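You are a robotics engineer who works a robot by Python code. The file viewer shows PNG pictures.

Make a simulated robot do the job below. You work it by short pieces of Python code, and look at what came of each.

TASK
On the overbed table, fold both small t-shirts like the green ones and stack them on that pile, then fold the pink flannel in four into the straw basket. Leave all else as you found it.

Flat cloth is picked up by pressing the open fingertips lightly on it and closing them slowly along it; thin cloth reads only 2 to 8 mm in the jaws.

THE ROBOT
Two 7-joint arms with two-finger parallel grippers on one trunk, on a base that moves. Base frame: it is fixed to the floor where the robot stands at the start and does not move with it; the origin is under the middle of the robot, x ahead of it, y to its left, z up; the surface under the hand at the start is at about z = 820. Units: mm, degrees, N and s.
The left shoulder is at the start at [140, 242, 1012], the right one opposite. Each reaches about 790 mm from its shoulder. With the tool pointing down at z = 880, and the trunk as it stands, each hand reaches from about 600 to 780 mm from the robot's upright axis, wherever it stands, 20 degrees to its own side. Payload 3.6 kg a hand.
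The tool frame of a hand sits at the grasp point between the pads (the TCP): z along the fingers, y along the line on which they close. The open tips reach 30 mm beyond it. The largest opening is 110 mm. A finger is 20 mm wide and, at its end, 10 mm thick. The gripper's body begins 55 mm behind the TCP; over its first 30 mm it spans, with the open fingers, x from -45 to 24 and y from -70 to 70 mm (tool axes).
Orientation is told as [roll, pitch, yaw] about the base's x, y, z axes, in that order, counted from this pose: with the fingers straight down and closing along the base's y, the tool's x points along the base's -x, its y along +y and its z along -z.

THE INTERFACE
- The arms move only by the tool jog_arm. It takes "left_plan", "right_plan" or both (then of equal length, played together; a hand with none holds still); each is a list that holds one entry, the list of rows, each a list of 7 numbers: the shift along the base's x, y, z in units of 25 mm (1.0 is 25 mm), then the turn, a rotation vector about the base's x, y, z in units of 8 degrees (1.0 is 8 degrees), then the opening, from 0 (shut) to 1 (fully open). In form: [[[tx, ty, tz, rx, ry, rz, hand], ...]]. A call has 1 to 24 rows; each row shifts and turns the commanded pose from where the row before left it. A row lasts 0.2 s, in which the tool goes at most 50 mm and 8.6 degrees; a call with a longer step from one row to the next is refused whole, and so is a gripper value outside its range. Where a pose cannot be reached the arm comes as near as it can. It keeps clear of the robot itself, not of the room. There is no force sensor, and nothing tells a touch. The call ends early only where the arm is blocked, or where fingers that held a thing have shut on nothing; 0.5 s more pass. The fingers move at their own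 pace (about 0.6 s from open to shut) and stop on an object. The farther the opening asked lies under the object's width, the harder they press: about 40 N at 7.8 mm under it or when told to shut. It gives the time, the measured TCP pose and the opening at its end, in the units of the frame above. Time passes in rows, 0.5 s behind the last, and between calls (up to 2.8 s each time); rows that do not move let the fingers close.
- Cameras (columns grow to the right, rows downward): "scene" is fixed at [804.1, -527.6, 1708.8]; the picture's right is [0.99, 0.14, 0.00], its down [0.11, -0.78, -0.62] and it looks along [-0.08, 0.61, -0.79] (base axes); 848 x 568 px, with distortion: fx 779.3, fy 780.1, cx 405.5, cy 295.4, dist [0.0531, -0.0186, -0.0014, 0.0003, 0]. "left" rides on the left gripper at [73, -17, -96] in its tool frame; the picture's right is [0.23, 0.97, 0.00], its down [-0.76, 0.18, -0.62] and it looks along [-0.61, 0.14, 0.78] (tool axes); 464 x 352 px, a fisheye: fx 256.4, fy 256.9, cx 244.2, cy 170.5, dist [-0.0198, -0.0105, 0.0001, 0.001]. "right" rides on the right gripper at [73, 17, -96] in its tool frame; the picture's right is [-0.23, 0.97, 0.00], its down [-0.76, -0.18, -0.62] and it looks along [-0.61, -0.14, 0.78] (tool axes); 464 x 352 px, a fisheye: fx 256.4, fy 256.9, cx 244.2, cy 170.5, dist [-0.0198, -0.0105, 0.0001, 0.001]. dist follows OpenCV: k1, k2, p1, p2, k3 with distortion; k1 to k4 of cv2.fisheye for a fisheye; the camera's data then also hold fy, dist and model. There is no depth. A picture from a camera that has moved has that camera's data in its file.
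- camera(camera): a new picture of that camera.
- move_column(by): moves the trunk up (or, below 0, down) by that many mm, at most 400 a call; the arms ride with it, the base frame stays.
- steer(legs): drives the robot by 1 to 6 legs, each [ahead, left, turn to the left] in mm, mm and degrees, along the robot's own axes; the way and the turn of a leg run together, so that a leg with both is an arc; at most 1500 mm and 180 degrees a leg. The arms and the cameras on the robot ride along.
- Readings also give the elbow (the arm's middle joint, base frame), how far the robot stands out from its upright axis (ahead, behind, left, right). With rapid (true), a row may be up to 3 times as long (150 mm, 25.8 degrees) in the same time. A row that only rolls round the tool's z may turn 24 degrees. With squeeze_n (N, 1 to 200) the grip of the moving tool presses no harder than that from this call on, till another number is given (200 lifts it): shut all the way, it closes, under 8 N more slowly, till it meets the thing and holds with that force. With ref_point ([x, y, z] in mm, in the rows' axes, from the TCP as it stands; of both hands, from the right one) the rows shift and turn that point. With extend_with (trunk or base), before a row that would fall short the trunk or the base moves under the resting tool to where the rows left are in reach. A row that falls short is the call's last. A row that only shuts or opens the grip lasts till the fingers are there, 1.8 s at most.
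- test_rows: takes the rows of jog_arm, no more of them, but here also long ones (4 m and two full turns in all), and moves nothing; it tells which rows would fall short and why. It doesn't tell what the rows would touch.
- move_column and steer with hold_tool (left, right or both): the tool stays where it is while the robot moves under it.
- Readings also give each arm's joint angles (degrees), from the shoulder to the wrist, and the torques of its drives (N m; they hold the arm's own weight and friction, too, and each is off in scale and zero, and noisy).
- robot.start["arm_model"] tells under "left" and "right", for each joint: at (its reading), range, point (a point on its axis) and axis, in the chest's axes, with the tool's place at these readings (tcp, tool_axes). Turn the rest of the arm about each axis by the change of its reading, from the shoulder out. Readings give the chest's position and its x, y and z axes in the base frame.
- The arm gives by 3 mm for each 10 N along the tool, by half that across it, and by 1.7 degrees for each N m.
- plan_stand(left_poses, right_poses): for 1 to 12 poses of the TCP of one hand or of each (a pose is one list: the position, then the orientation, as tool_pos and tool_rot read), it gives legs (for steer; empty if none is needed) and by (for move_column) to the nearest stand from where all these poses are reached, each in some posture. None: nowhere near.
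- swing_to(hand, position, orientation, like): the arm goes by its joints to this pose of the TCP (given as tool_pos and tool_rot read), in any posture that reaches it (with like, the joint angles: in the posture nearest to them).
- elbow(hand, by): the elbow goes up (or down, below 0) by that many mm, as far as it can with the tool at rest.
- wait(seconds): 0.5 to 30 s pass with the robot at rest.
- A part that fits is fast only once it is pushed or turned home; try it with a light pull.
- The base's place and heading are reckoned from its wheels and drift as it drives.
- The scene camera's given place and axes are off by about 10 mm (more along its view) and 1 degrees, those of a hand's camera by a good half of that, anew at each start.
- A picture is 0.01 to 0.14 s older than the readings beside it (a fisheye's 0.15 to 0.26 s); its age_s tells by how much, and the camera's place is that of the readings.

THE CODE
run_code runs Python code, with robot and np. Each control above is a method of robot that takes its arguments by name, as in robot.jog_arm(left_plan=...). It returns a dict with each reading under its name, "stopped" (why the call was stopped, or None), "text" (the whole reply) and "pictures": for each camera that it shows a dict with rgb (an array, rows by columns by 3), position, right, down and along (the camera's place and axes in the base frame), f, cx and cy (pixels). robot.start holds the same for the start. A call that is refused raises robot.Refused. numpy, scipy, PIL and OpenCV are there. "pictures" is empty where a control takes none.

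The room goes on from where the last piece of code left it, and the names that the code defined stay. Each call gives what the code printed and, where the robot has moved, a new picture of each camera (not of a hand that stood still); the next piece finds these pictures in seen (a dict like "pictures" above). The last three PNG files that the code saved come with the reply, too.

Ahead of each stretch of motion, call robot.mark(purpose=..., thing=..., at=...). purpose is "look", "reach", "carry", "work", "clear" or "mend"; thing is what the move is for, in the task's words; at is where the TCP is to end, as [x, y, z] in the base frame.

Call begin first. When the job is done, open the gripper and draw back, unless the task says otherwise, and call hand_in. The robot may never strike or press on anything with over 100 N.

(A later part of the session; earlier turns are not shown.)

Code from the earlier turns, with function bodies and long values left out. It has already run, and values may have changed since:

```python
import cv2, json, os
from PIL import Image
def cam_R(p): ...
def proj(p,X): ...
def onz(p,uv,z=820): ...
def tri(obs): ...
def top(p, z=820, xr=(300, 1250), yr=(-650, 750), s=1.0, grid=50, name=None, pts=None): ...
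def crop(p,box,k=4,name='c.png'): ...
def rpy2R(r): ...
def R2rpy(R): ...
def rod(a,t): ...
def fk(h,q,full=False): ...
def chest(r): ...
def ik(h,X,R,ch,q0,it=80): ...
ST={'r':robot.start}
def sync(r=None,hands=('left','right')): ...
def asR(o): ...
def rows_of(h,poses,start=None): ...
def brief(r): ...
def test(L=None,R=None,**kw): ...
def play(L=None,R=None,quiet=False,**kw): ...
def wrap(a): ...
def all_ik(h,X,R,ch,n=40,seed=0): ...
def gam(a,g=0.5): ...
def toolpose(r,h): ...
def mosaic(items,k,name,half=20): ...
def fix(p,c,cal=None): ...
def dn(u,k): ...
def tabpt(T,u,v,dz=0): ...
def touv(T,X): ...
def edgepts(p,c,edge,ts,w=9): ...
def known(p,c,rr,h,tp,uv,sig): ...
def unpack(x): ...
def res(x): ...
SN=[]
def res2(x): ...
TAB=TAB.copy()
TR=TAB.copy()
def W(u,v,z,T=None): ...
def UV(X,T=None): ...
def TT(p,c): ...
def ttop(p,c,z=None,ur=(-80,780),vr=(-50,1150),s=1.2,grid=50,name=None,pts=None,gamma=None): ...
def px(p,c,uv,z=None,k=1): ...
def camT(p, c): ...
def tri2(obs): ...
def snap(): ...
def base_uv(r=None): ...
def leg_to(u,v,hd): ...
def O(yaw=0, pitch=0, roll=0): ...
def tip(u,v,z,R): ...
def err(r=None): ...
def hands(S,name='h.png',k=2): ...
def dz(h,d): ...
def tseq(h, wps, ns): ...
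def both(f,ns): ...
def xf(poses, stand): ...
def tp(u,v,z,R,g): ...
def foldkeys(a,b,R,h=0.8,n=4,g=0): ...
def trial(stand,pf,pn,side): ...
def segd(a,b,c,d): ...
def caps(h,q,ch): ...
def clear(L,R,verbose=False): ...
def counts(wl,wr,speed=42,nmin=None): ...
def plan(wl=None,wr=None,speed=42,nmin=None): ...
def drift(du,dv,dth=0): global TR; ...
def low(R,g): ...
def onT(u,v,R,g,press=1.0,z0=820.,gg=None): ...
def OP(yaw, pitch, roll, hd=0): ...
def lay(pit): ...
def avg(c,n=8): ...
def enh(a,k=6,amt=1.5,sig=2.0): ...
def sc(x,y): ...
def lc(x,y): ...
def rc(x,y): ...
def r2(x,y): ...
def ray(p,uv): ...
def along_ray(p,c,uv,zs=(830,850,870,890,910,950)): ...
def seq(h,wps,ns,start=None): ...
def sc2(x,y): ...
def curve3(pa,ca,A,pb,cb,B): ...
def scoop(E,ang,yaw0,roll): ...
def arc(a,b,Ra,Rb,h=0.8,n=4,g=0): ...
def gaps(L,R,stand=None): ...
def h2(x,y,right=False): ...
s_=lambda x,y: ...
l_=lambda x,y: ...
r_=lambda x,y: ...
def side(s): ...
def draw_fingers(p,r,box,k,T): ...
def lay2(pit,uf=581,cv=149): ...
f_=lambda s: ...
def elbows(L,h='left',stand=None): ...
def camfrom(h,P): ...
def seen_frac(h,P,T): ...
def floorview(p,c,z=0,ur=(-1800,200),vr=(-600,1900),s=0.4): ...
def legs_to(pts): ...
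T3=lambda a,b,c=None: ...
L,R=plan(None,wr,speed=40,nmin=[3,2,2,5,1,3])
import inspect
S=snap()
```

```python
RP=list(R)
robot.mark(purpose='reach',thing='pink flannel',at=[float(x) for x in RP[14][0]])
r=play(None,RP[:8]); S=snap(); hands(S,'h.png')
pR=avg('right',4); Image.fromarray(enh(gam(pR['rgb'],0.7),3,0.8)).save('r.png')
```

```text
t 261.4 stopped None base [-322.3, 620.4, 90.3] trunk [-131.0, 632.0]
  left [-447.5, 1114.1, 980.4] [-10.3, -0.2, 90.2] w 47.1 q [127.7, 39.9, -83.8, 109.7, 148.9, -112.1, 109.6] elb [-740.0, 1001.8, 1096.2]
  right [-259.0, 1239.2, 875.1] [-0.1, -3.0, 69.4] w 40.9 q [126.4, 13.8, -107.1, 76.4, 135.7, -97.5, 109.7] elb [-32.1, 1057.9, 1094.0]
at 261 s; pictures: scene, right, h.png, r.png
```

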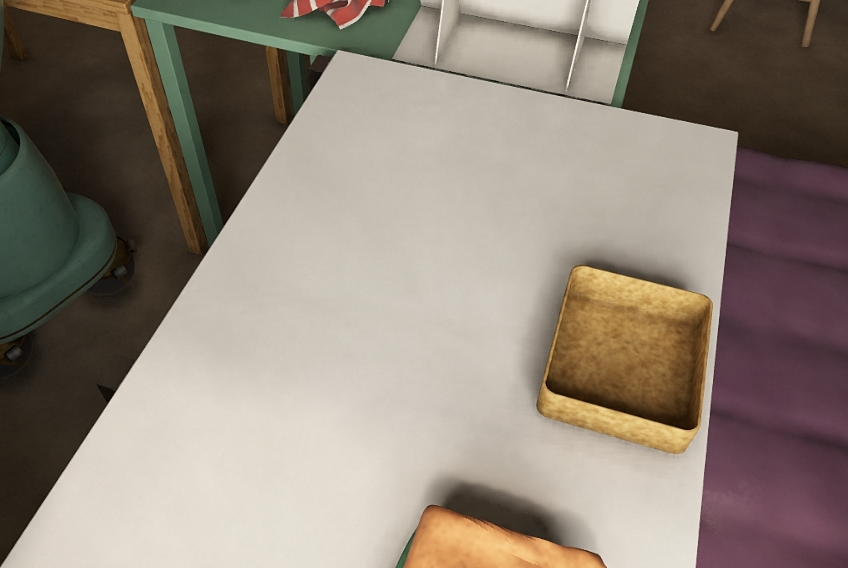

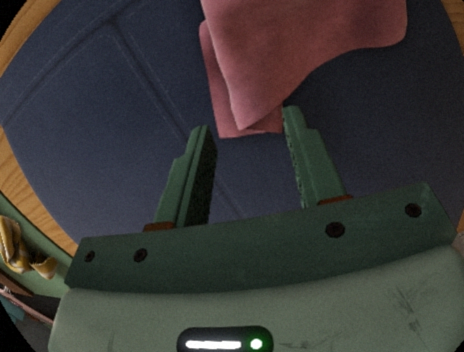

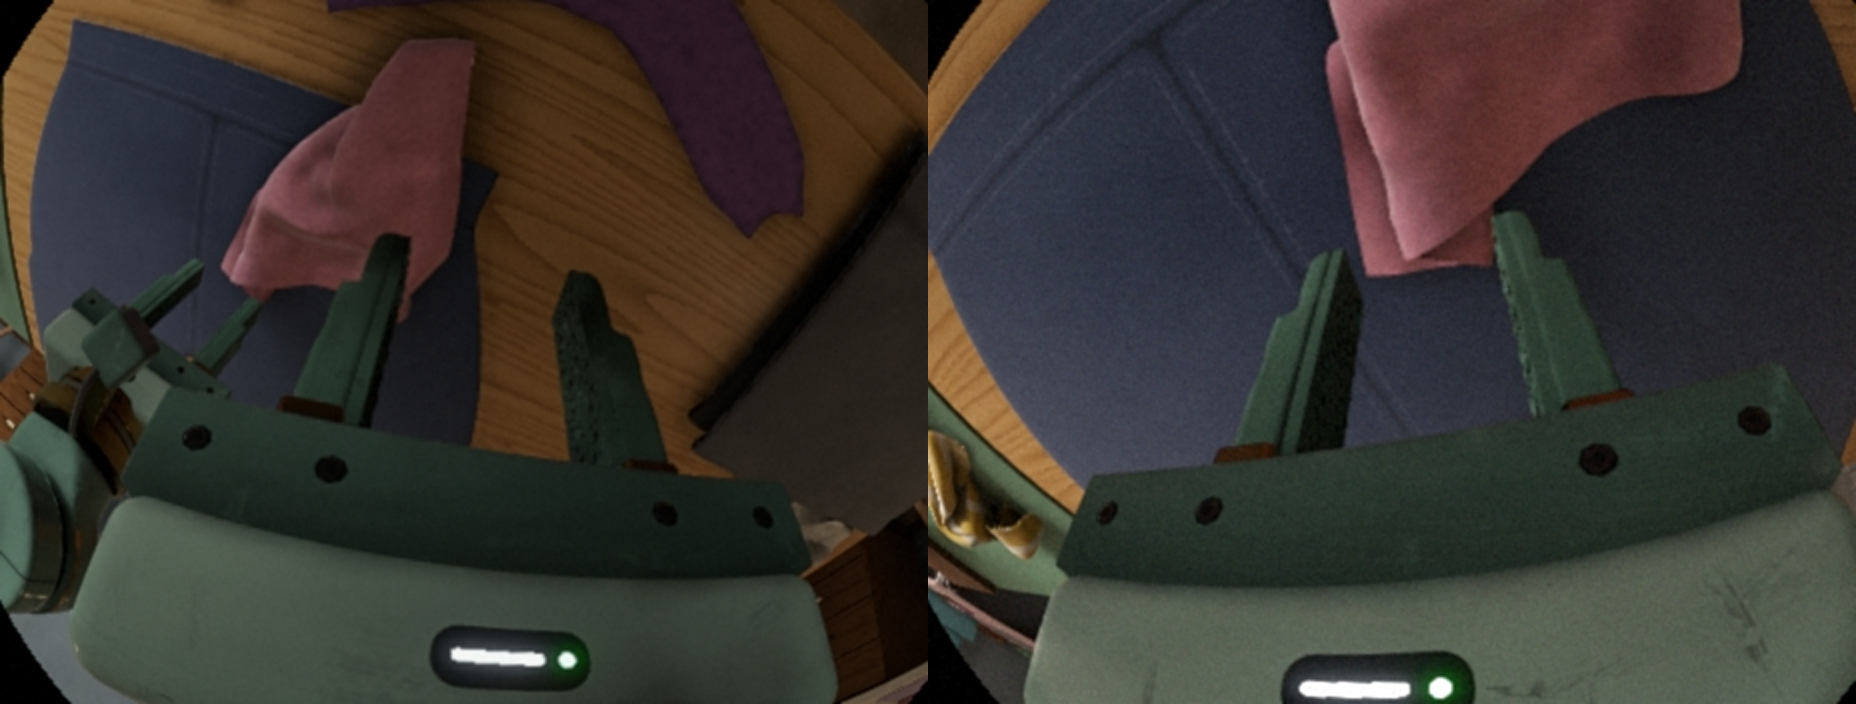

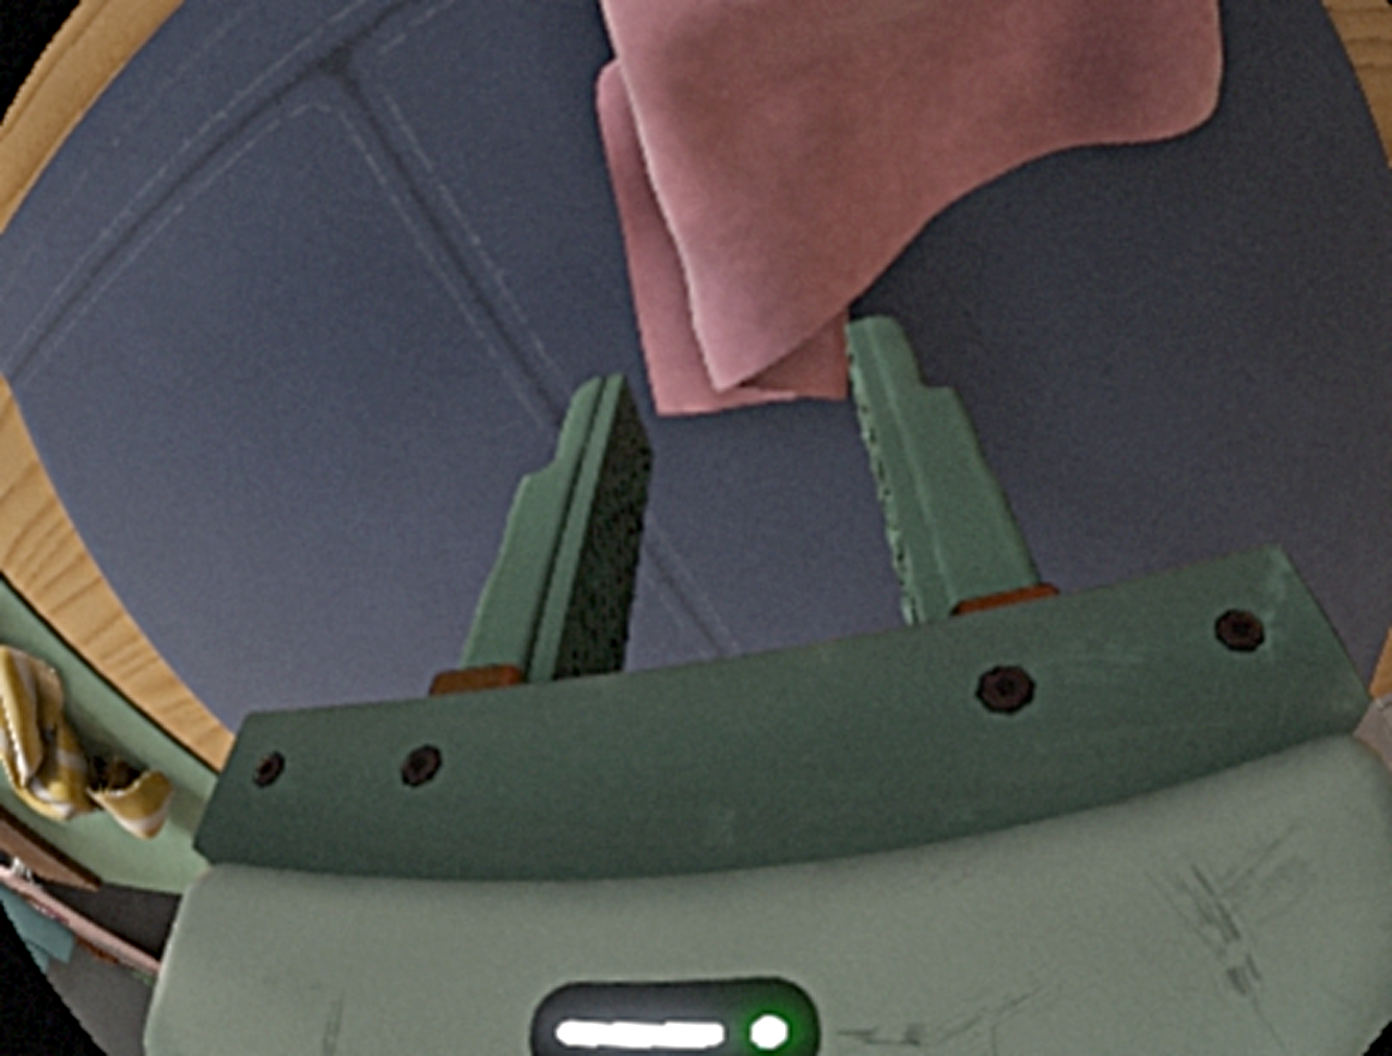

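```python
S0=SN[-2]; S1=SN[-1]
pL=avg('left',6)
Image.fromarray(np.hstack([enh(gam(pL['rgb'][90:180,90:180],0.6),8,0.8),enh(gam(S0['right']['rgb'][110:200,190:280],0.6),8,0.8)])).save('l.png')
for nm,uv in dict(pt=(720,388),c_l=(658,413),c_r=(845,398),s=(600,75),far=(1205,120)).items():
    print(nm,[px(pR,'right',uv,z,k=3)[0].tolist() for z in (802,810,818,826)])
def draw_tips(p,c,poses,k=3,g=0.7):
    im=enh(gam(p['rgb'],g),k,0.8).copy(); q=fix(p,c)
    for P,Rm,gg in poses:
        w=gg*110
        for sy in (-1,1):
            X=np.array([[sx*10,sy*(w/2+t),30] for sx,t in ((-1,0),(1,0),(1,10),(-1,10))])@Rm.T+P
            a=(proj(q,X)+0.5)*k; cv2.polylines(im,[a.astype(np.int32)],True,(255,255,0),1,cv2.LINE_AA)
    return im
Image.fromarray(draw_tips(pR,'right',[RP[9],RP[14]])).save('r.png')
```

```text
pt [[-809.2, 1492.9], [-811.4, 1488.3], [-813.6, 1483.7], [-815.8, 1479.1]]
c_l [[-791.3, 1492.9], [-794.4, 1488.3], [-797.4, 1483.7], [-800.5, 1479.1]]
c_r [[-837.2, 1509.3], [-838.0, 1503.9], [-838.9, 1498.5], [-839.7, 1493.1]]
s [[-820.6, 1409.7], [-822.3, 1409.2], [-823.9, 1408.6], [-825.6, 1408.0]]
far [[-949.7, 1467.0], [-945.1, 1463.7], [-940.5, 1460.3], [-935.9, 1457.0]]
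at 261 s; pictures: l.png, r.png
```

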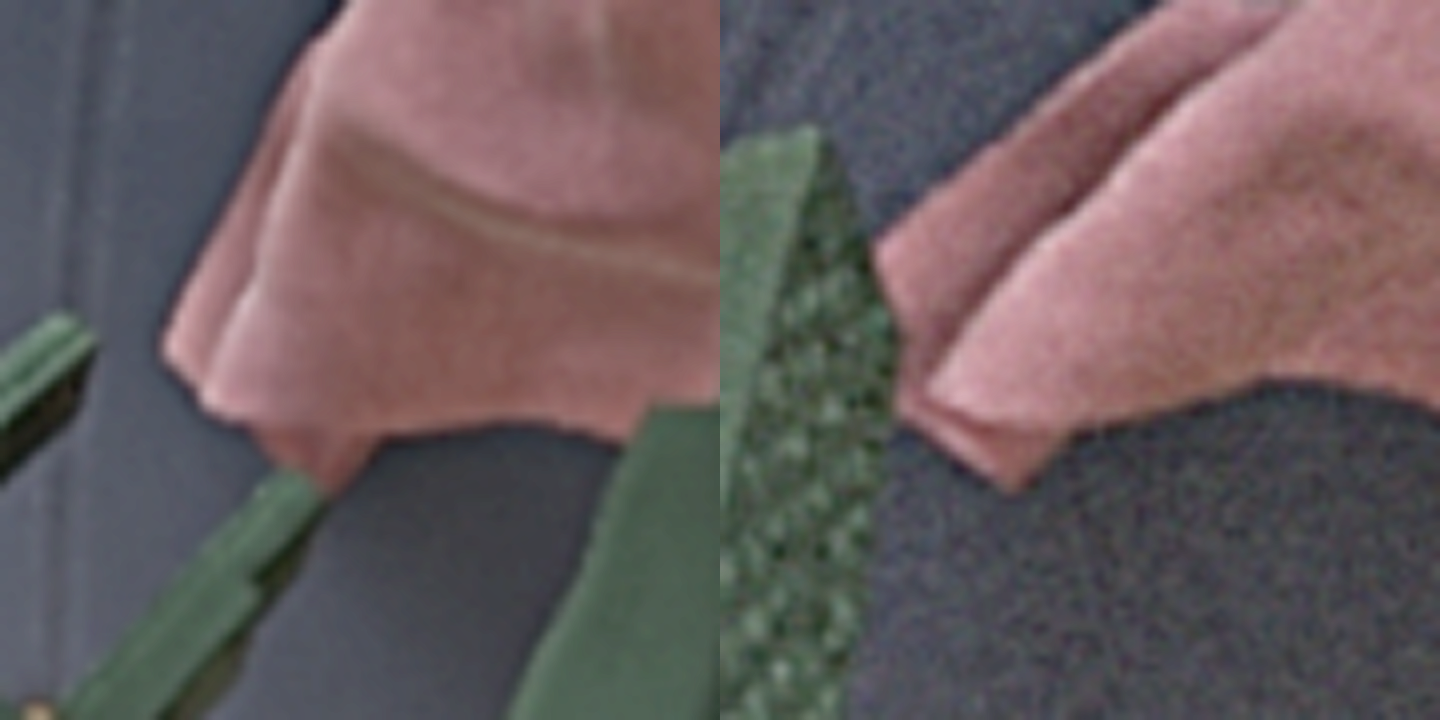

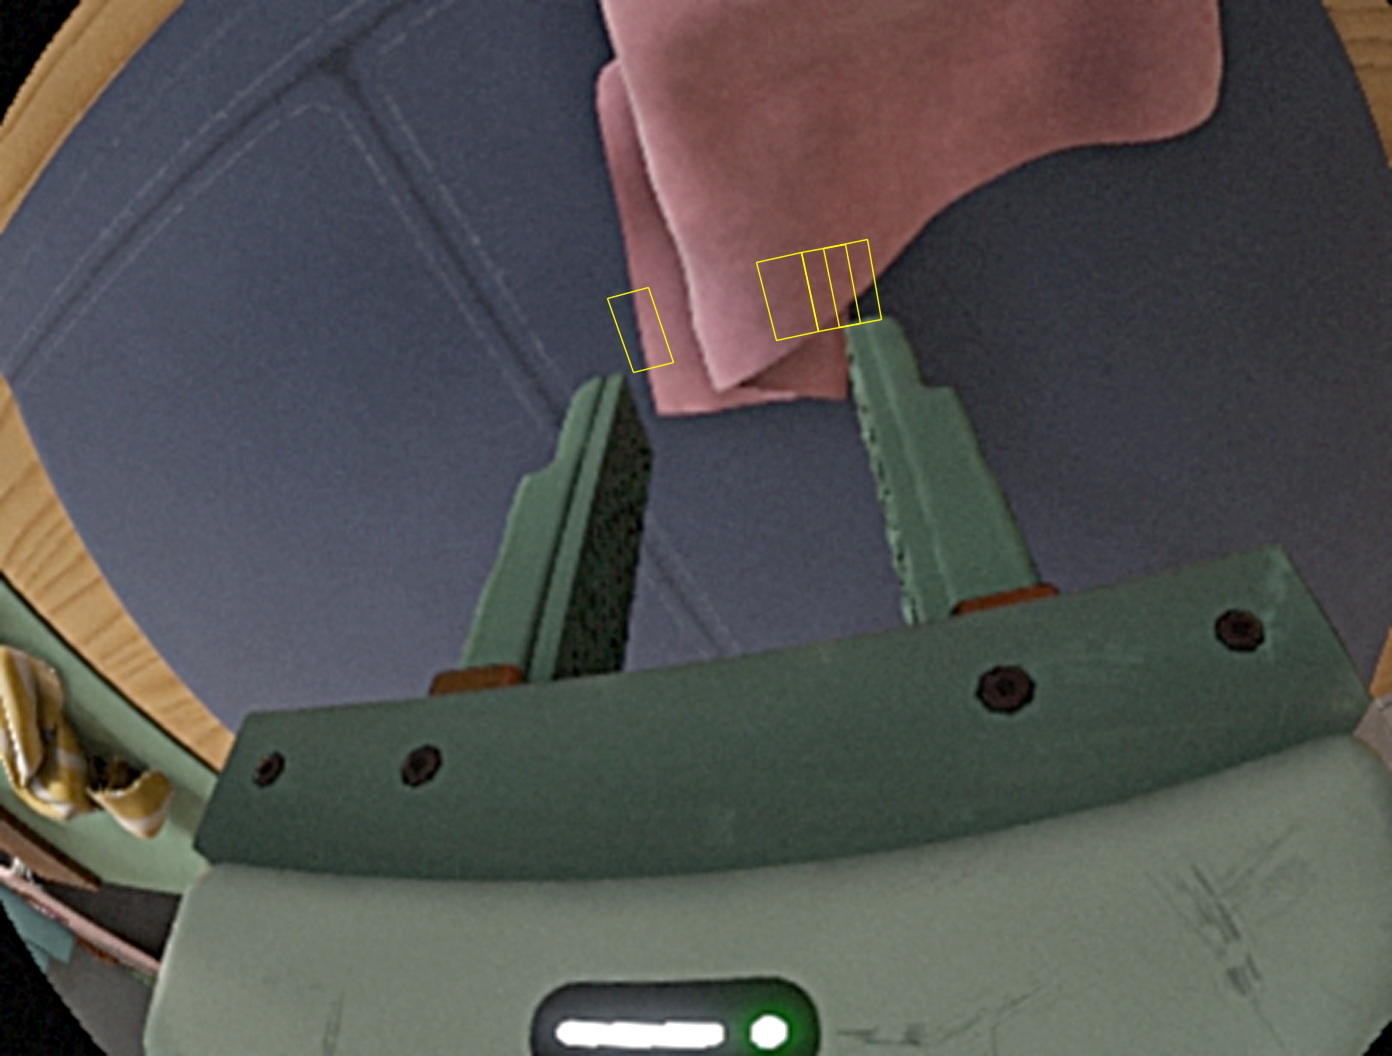

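```python
dX=W(-2,-8,0)-W(0,0,0)
R=[(P+dX*(0.6 if i==0 else 1),Rm,g) for i,(P,Rm,g) in enumerate(RP[8:])]
r=play(None,R,squeeze_n=30); err(); S=snap(); hands(S,'h.png')
```

```text
t 264.1 stopped None base [-322.3, 620.4, 90.3] trunk [-131.0, 632.0]
  left [-447.7, 1114.2, 980.1] [-10.3, -0.2, 90.2] w 47.1 q [127.7, 39.9, -83.8, 109.7, 148.9, -112.1, 109.6] elb [-740.0, 1001.8, 1096.2]
  right [-276.7, 1229.9, 891.2] [1.8, -4.1, 71.8] w 4.5 q [127.8, 13.3, -105.2, 79.0, 135.1, -96.8, 110.2] elb [-34.0, 1056.0, 1102.1]
   left cmd z 979.5 meas-cmd [ 0.04 -0.17  0.56] tq [13.63, -0.12, 6.36, -1.4, 0.11, 0.05, 0.02] w 47.1
   right cmd z 891.9 meas-cmd [ 0.47 -0.57 -0.71] tq [15.37, 1.49, 7.25, -2.05, 0.01, 0.02, -0.07] w 4.5
at 264 s; pictures: scene, right, h.png
```

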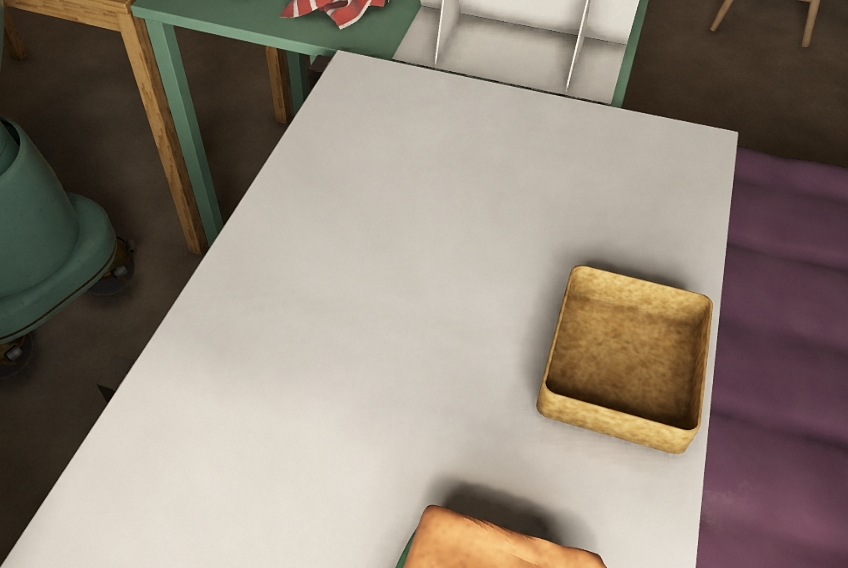

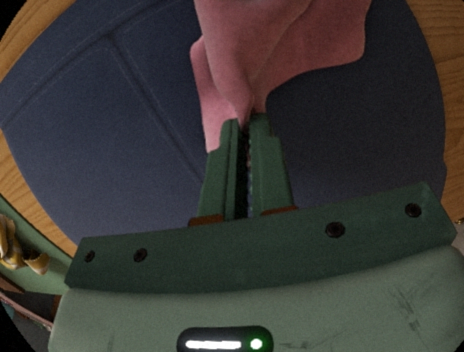

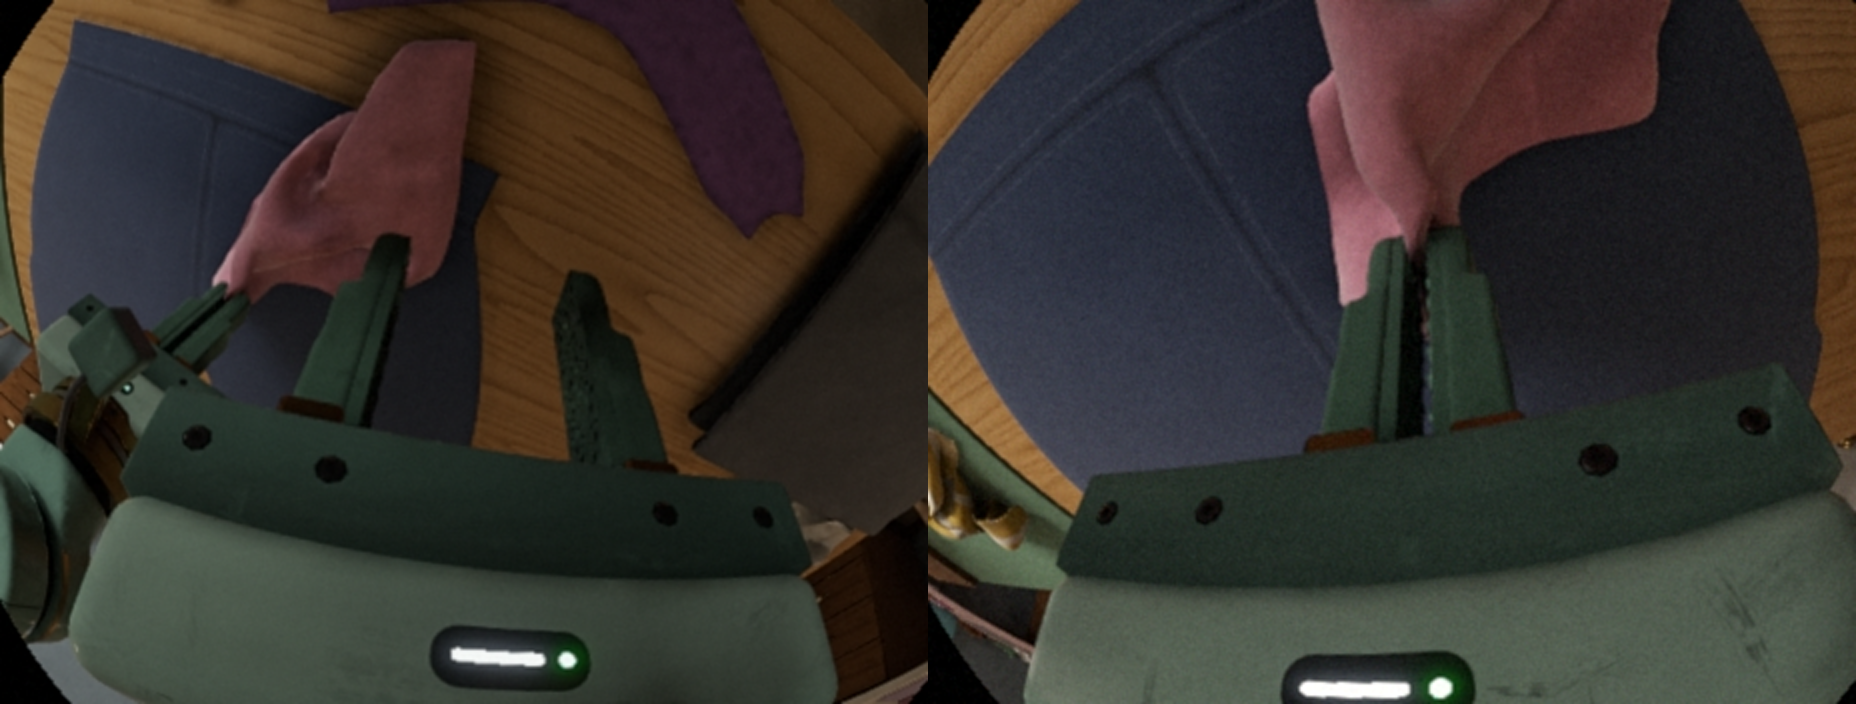

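```python
def rel(a,l,b=None):
    b=base_uv() if b is None else b; t=np.radians(b[2]); return (b[0]+a*np.cos(t)-l*np.sin(t), b[1]+a*np.sin(t)+l*np.cos(t))
print(base_uv(), rel(520,10), rel(480,230))
H=100
wr=[(-856,1425,945,OP(-15,12,2,H),0),(-866,1395,1060,OP(-10,28,6,H),0),(-858,1365,1220,OP(0,48,12,H),0)]
wl=[(-1030,1300,965,OP(-15,3,-20,H),47),(-1065,1285,975,OP(-35,6,-36,H),47),(-1085,1275,975,OP(-60,12,-55,H),47)]
L,R=plan(wl,wr,speed=36); print(len(L)); print(test(L,R)); print(gaps(L,R)); print(elbows(L,'left')); print(elbows(R,'right'))
```

```text
[-782.28  848.76  100.12] (np.float64(-883.4920609817153), np.float64(1358.9090576836254)) (np.float64(-1093.04084682538), np.float64(1280.8750500238496))
12
every row is in reach
([70, 78, 92, 103, 116, 133, 153, 177, 203, 231, 262, 293], [0.0, 0.0, 0.0, 0.0, 0.0, 0.0, 0.0, 0.0, 0.0, 0.0, 0.0, 0.0])
([(-1277, 1138, 1084), (-1293, 1121, 1072), (-1308, 1103, 1060), (-1319, 1086, 1048), (-1328, 1068, 1036), (-1336, 1050, 1027), (-1342, 1032, 1019), (-1347, 1014, 1013), (-1351, 996, 1009), (-1353, 977, 1007), (-1355, 959, 1008), (-1355, 943, 1010)], array([ 86.,  85., -49., 123., 153., -73.,   1.]))
([(-568, 1321, 1120), (-564, 1314, 1138), (-561, 1305, 1156), (-555, 1296, 1173), (-550, 1285, 1188), (-546, 1275, 1203), (-542, 1264, 1216), (-538, 1251, 1229), (-534, 1238, 1241), (-530, 1226, 1251), (-527, 1215, 1260), (-526, 1204, 1267)], array([ 166.,   18.,  -88.,   92.,  132., -104.,  116.]))
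at 264 s; pictures: scene
```

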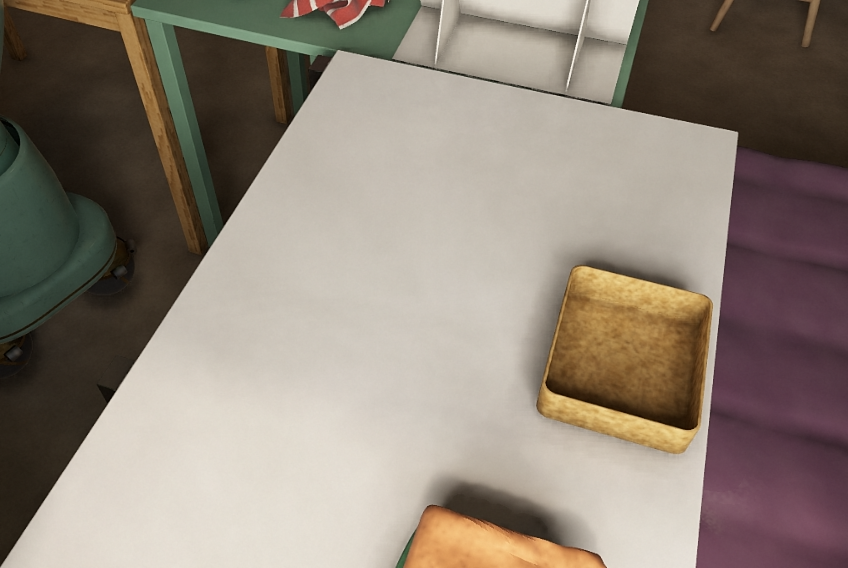

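```python
ims=[]
for i,s_ in enumerate(SN):
    for c in ('left','right'):
        p=s_[c]; 
        try: q=fix(p,c)
        except Exception as e: continue
        X=W(np.array([-1400.,-1400.]),np.array([950.,950.]),np.array([1000.,0.]),TT(p,c))
        d=(X-np.array(p['position'])); d/=np.linalg.norm(d,axis=1)[:,None]
        ca=d@np.array(p['along'])
        if ca.max()>0.55: 
            uv=proj(q,X); print(i,c,np.round(ca,2),np.round(uv).tolist())
print(len(SN))
```

```text
5 right [0.31 0.68] [[530.0, 283.0], [452.0, 159.0]]
35 left [0.38 0.68] [[-8.0, 305.0], [42.0, 179.0]]
35 right [0.51 0.78] [[431.0, 348.0], [411.0, 223.0]]
36 left [0.38 0.68] [[-8.0, 305.0], [42.0, 179.0]]
37 left [0.38 0.68] [[-8.0, 305.0], [42.0, 179.0]]
38 left [0.32 0.66] [[-8.0, 331.0], [38.0, 208.0]]
46 left [0.59 0.69] [[474.0, 225.0], [408.0, 46.0]]
47 left [0.73 0.67] [[429.0, 203.0], [335.0, -20.0]]
48 left [-0.14  0.61] [[-1000.0, -1000.0], [411.0, 11.0]]
48 right [0.29 0.7 ] [[554.0, 121.0], [357.0, 2.0]]
49 left [-0.13  0.61] [[-1000.0, -1000.0], [411.0, 11.0]]
50 left [-0.13  0.61] [[-1000.0, -1000.0], [411.0, 11.0]]
51
at 264 s; pictures: none, as the robot has not moved
```

```python
ims=[]
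for i in (46,47):
    p=SN[i]['left']; im=enh(gam(p['rgb'],0.55),2,0.5).copy(); q=fix(p,'left')
    for z in (0,250,500,750,1000):
        a=proj(q,W(np.array([-1400.]),np.array([950.]),np.array([float(z)]),TT(p,'left')))[0]*2
        cv2.circle(im,(int(a[0]),int(a[1])),5,(255,0,0),1)
    ims.append(im)
Image.fromarray(np.hstack(ims)).save('l.png')
```

```text
at 264 s; pictures: l.png
```

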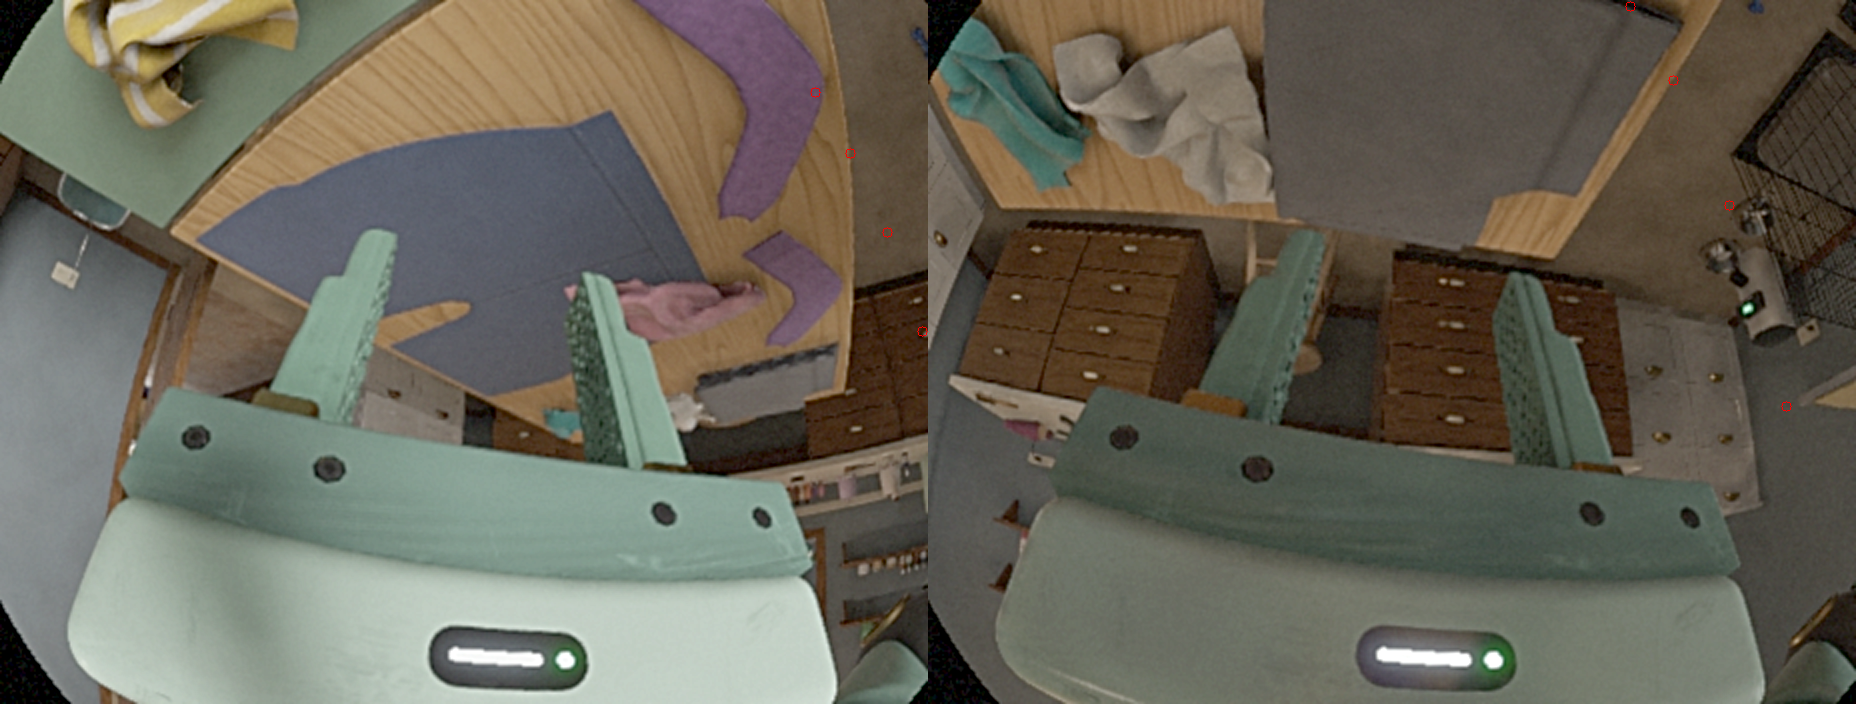

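```python
robot.mark(purpose='carry',thing='pink flannel',at=[float(x) for x in R[-1][0]])
r=play(L,R); err(); S=snap(); hands(S,'h.png')
pL=avg('left',4); Image.fromarray(enh(gam(pL['rgb'],0.6),3,0.8)).save('l.png')
```

```text
t 267.8 stopped None base [-322.3, 620.4, 90.3] trunk [-131.0, 632.0]
  left [-571.7, 1085.2, 992.1] [-28.4, -50.3, 49.9] w 47.1 q [85.2, 84.9, -47.2, 122.8, 153.0, -72.7, 0.9] elb [-870.9, 810.9, 1009.0]
  right [-303.9, 1119.0, 1239.8] [17.5, -46.8, 77.4] w 4.5 q [156.8, 17.2, -75.9, 92.8, 130.8, -118.0, 124.1] elb [-13.9, 962.9, 1241.2]
   left cmd z 991.8 meas-cmd [ 0.21 -0.52  0.27] tq [6.87, 4.68, 6.26, -0.69, 0.52, 0.6, 0.02] w 47.1
   right cmd z 1239.6 meas-cmd [ 0.72 -0.71  0.16] tq [9.05, 3.01, 5.71, -3.48, -0.84, -0.09, -0.09] w 4.5
at 269 s; pictures: scene, right, left, h.png, l.png
```

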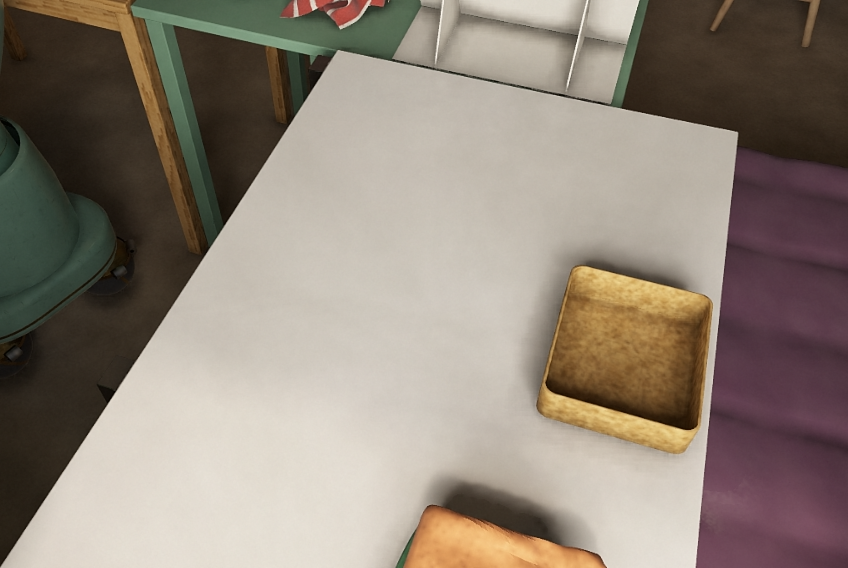

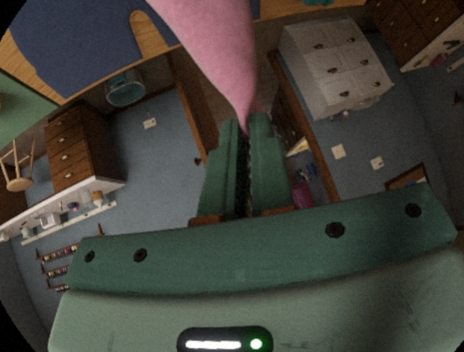

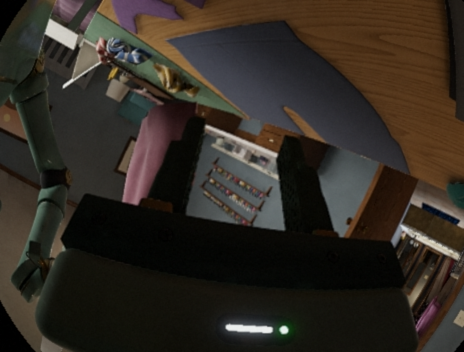

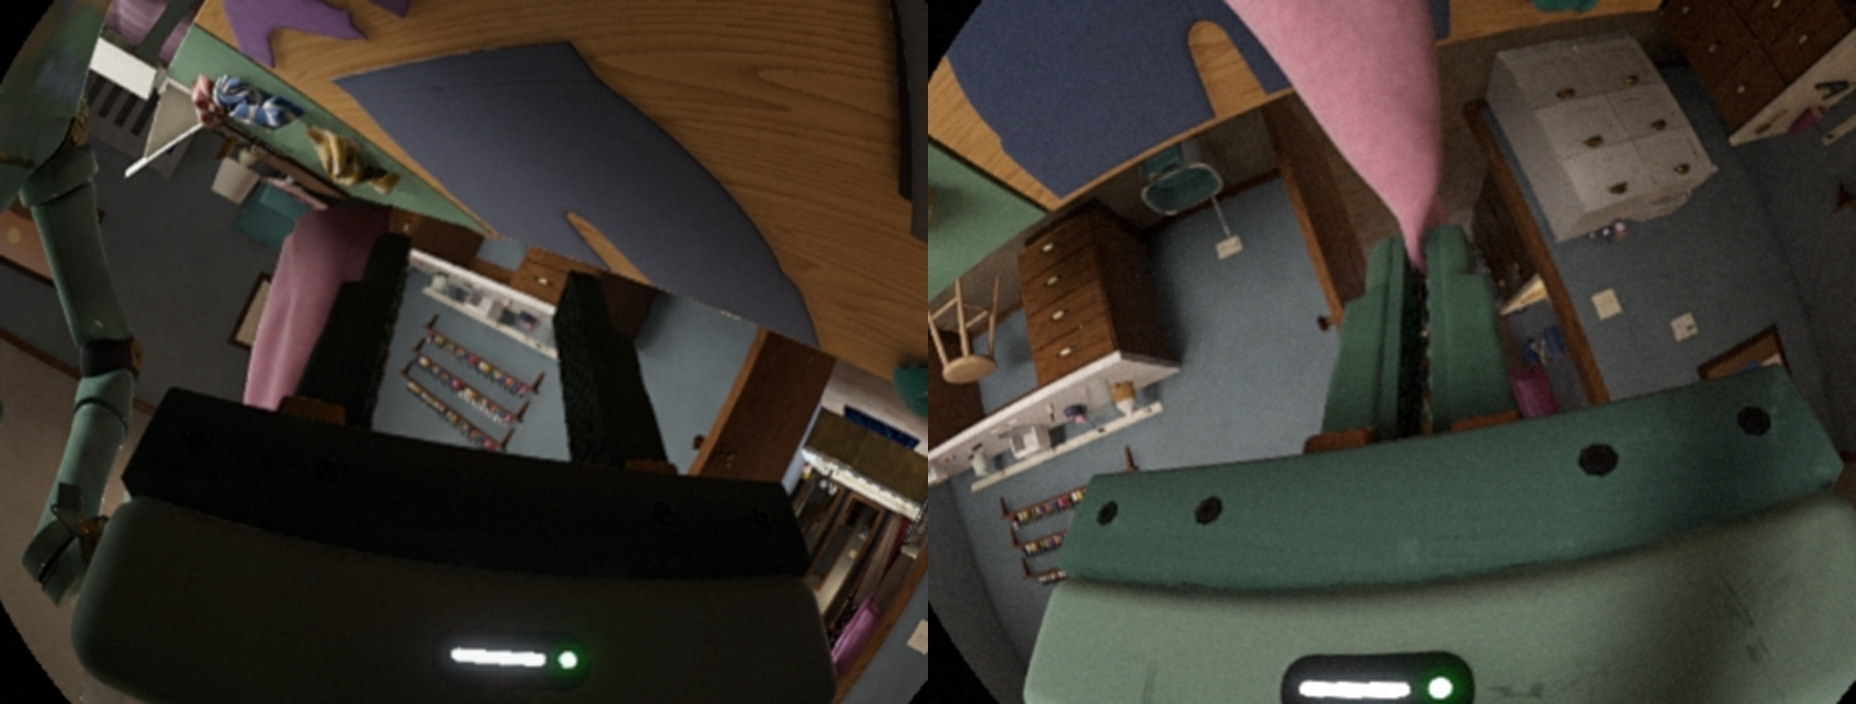

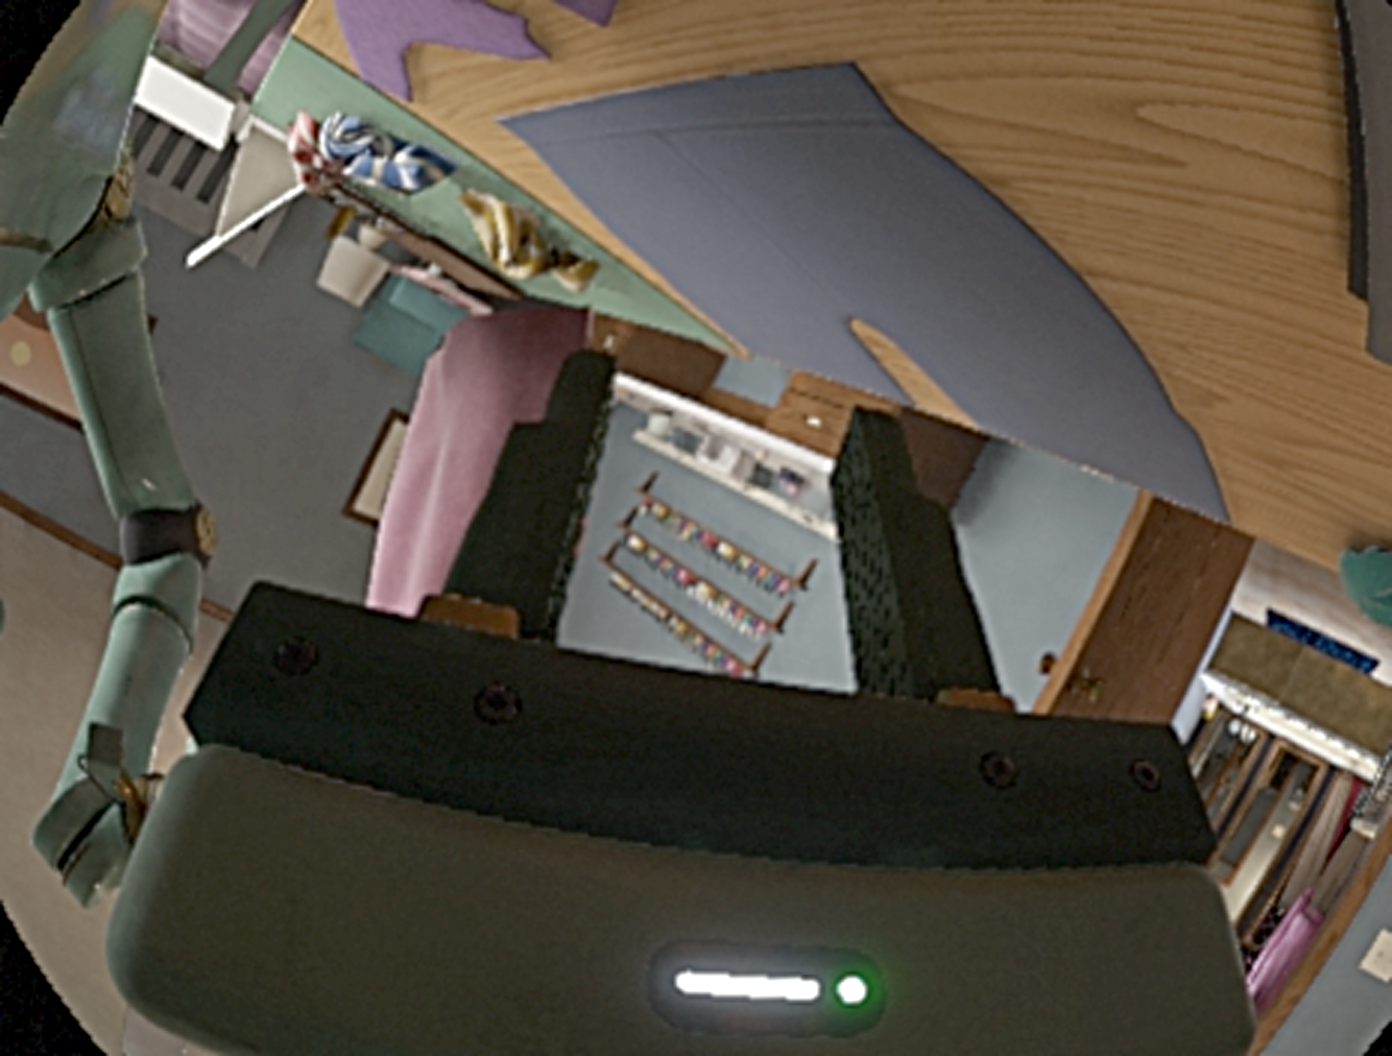

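```python
print(pL['position'], UV(np.array(pL['position'])))
X=W(-335+520,585+0,1240)
robot.mark(purpose='carry',thing='pink flannel',at=[float(x) for x in X])
legs=legs_to([(-510,700,55),(-335,585,0)]); print(np.round(legs,1))
r=robot.steer(legs=legs); ST['r']=r; sync(); brief(r); print(base_uv()); S=snap(); hands(S,'h.png')
```

```text
[-670.6 1014.8  995.4] [-1192.7  1178. ]
[[ -88.9 -305.8  -45.1]
 [ 106.2 -190.   -55. ]]
t 273.9 stopped None base [69.6, 293.4, -9.5] trunk [-132.0, 632.0]
  left [571.0, 460.3, 992.2] [-28.7, -50.3, -49.5] w 47.1 q [85.1, 85.0, -47.3, 122.8, 153.1, -72.5, 0.7] elb [350.9, 802.1, 1009.1]
  right [560.4, 191.4, 1239.3] [17.2, -46.8, -22.3] w 4.5 q [156.9, 17.0, -76.2, 92.5, 130.9, -118.1, 124.2] elb [357.1, -68.1, 1241.1]
[-340.35  593.39    0.32]
at 274 s; pictures: scene, right, left, h.png
```

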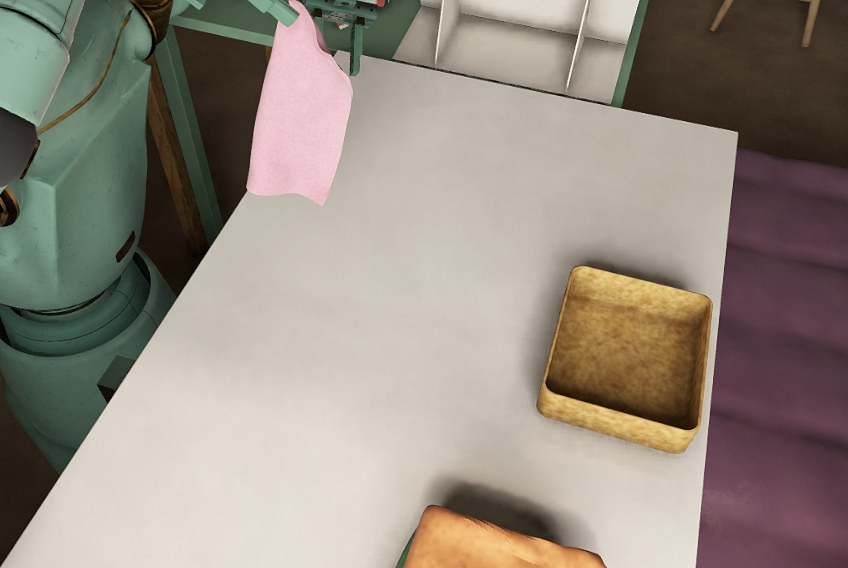

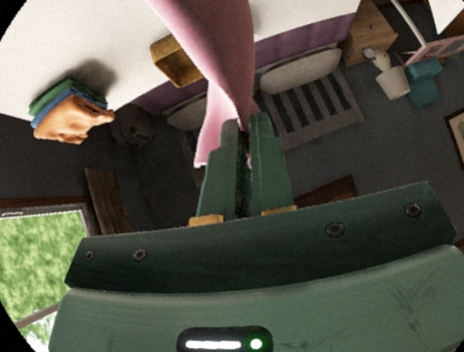

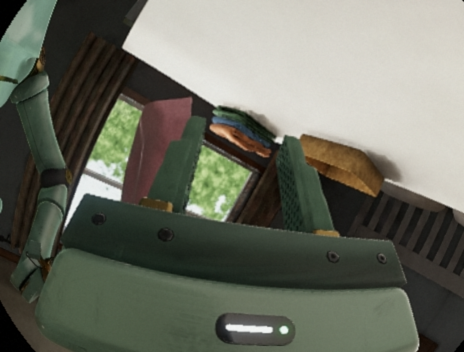

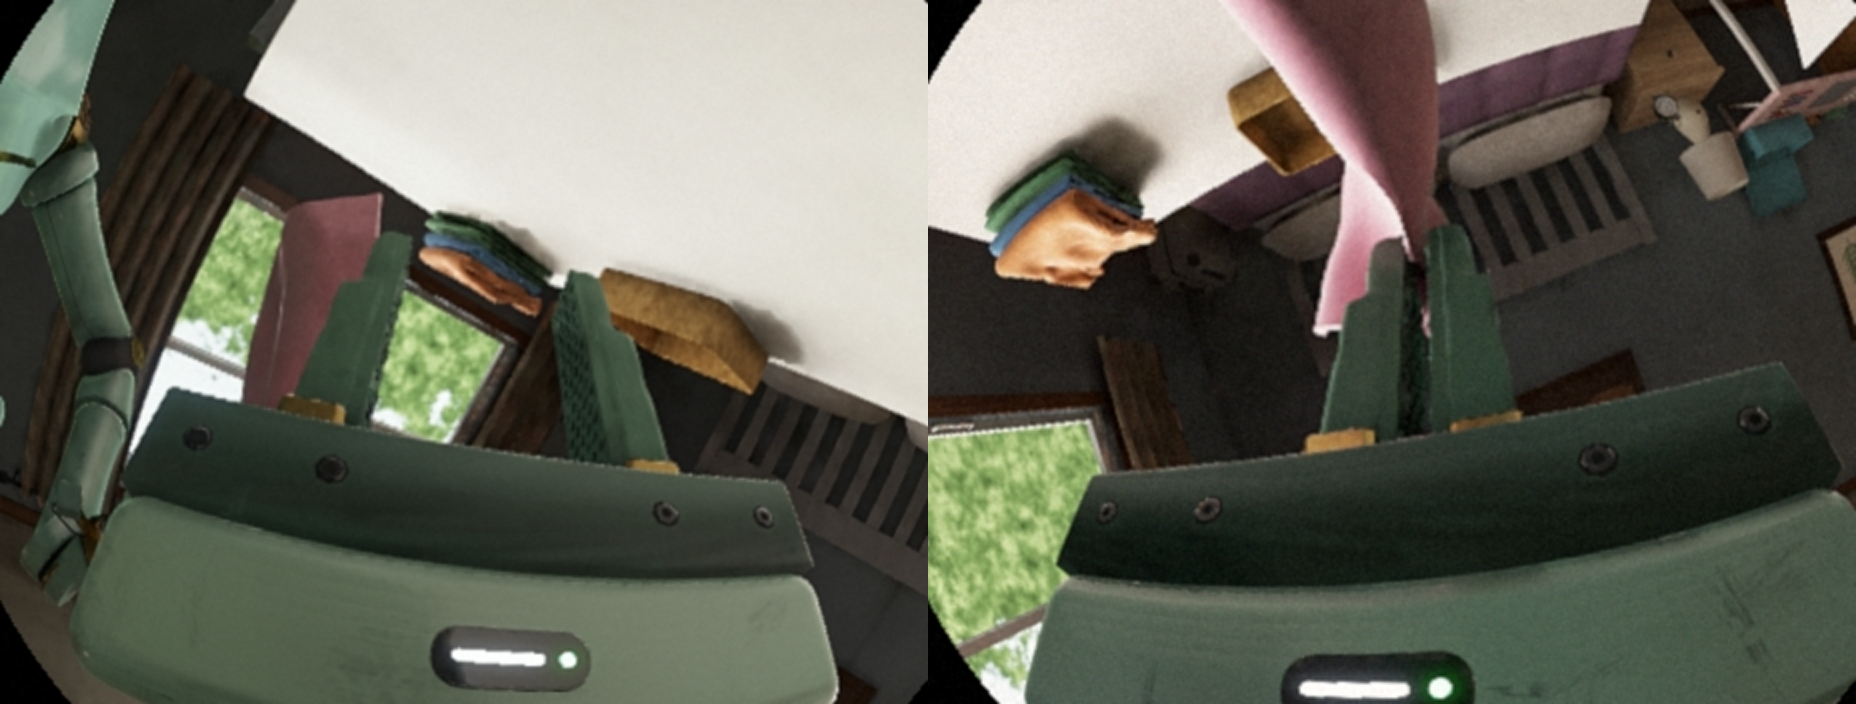

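```python
pS=avg('scene',6); pL=avg('left',8); pR=avg('right',6)
Image.fromarray(draw_fingers(pS,ST['r'],(200,0,420,220),5,TR)).save('s.png')
Image.fromarray(enh(gam(pL['rgb'][80:215,105:225],0.6),8,1.0)).save('l.png')
Image.fromarray(enh(gam(pR['rgb'][0:200,130:290],0.8),6,0.8)).save('r.png')
print(TAB,TR)
```

```text
[ 313.55 -341.48   -9.96  745.91 1105.91  818.  ] [ 303.76 -349.34   -9.82  745.91 1105.91  818.  ]
at 277 s; pictures: s.png, l.png, r.png
```

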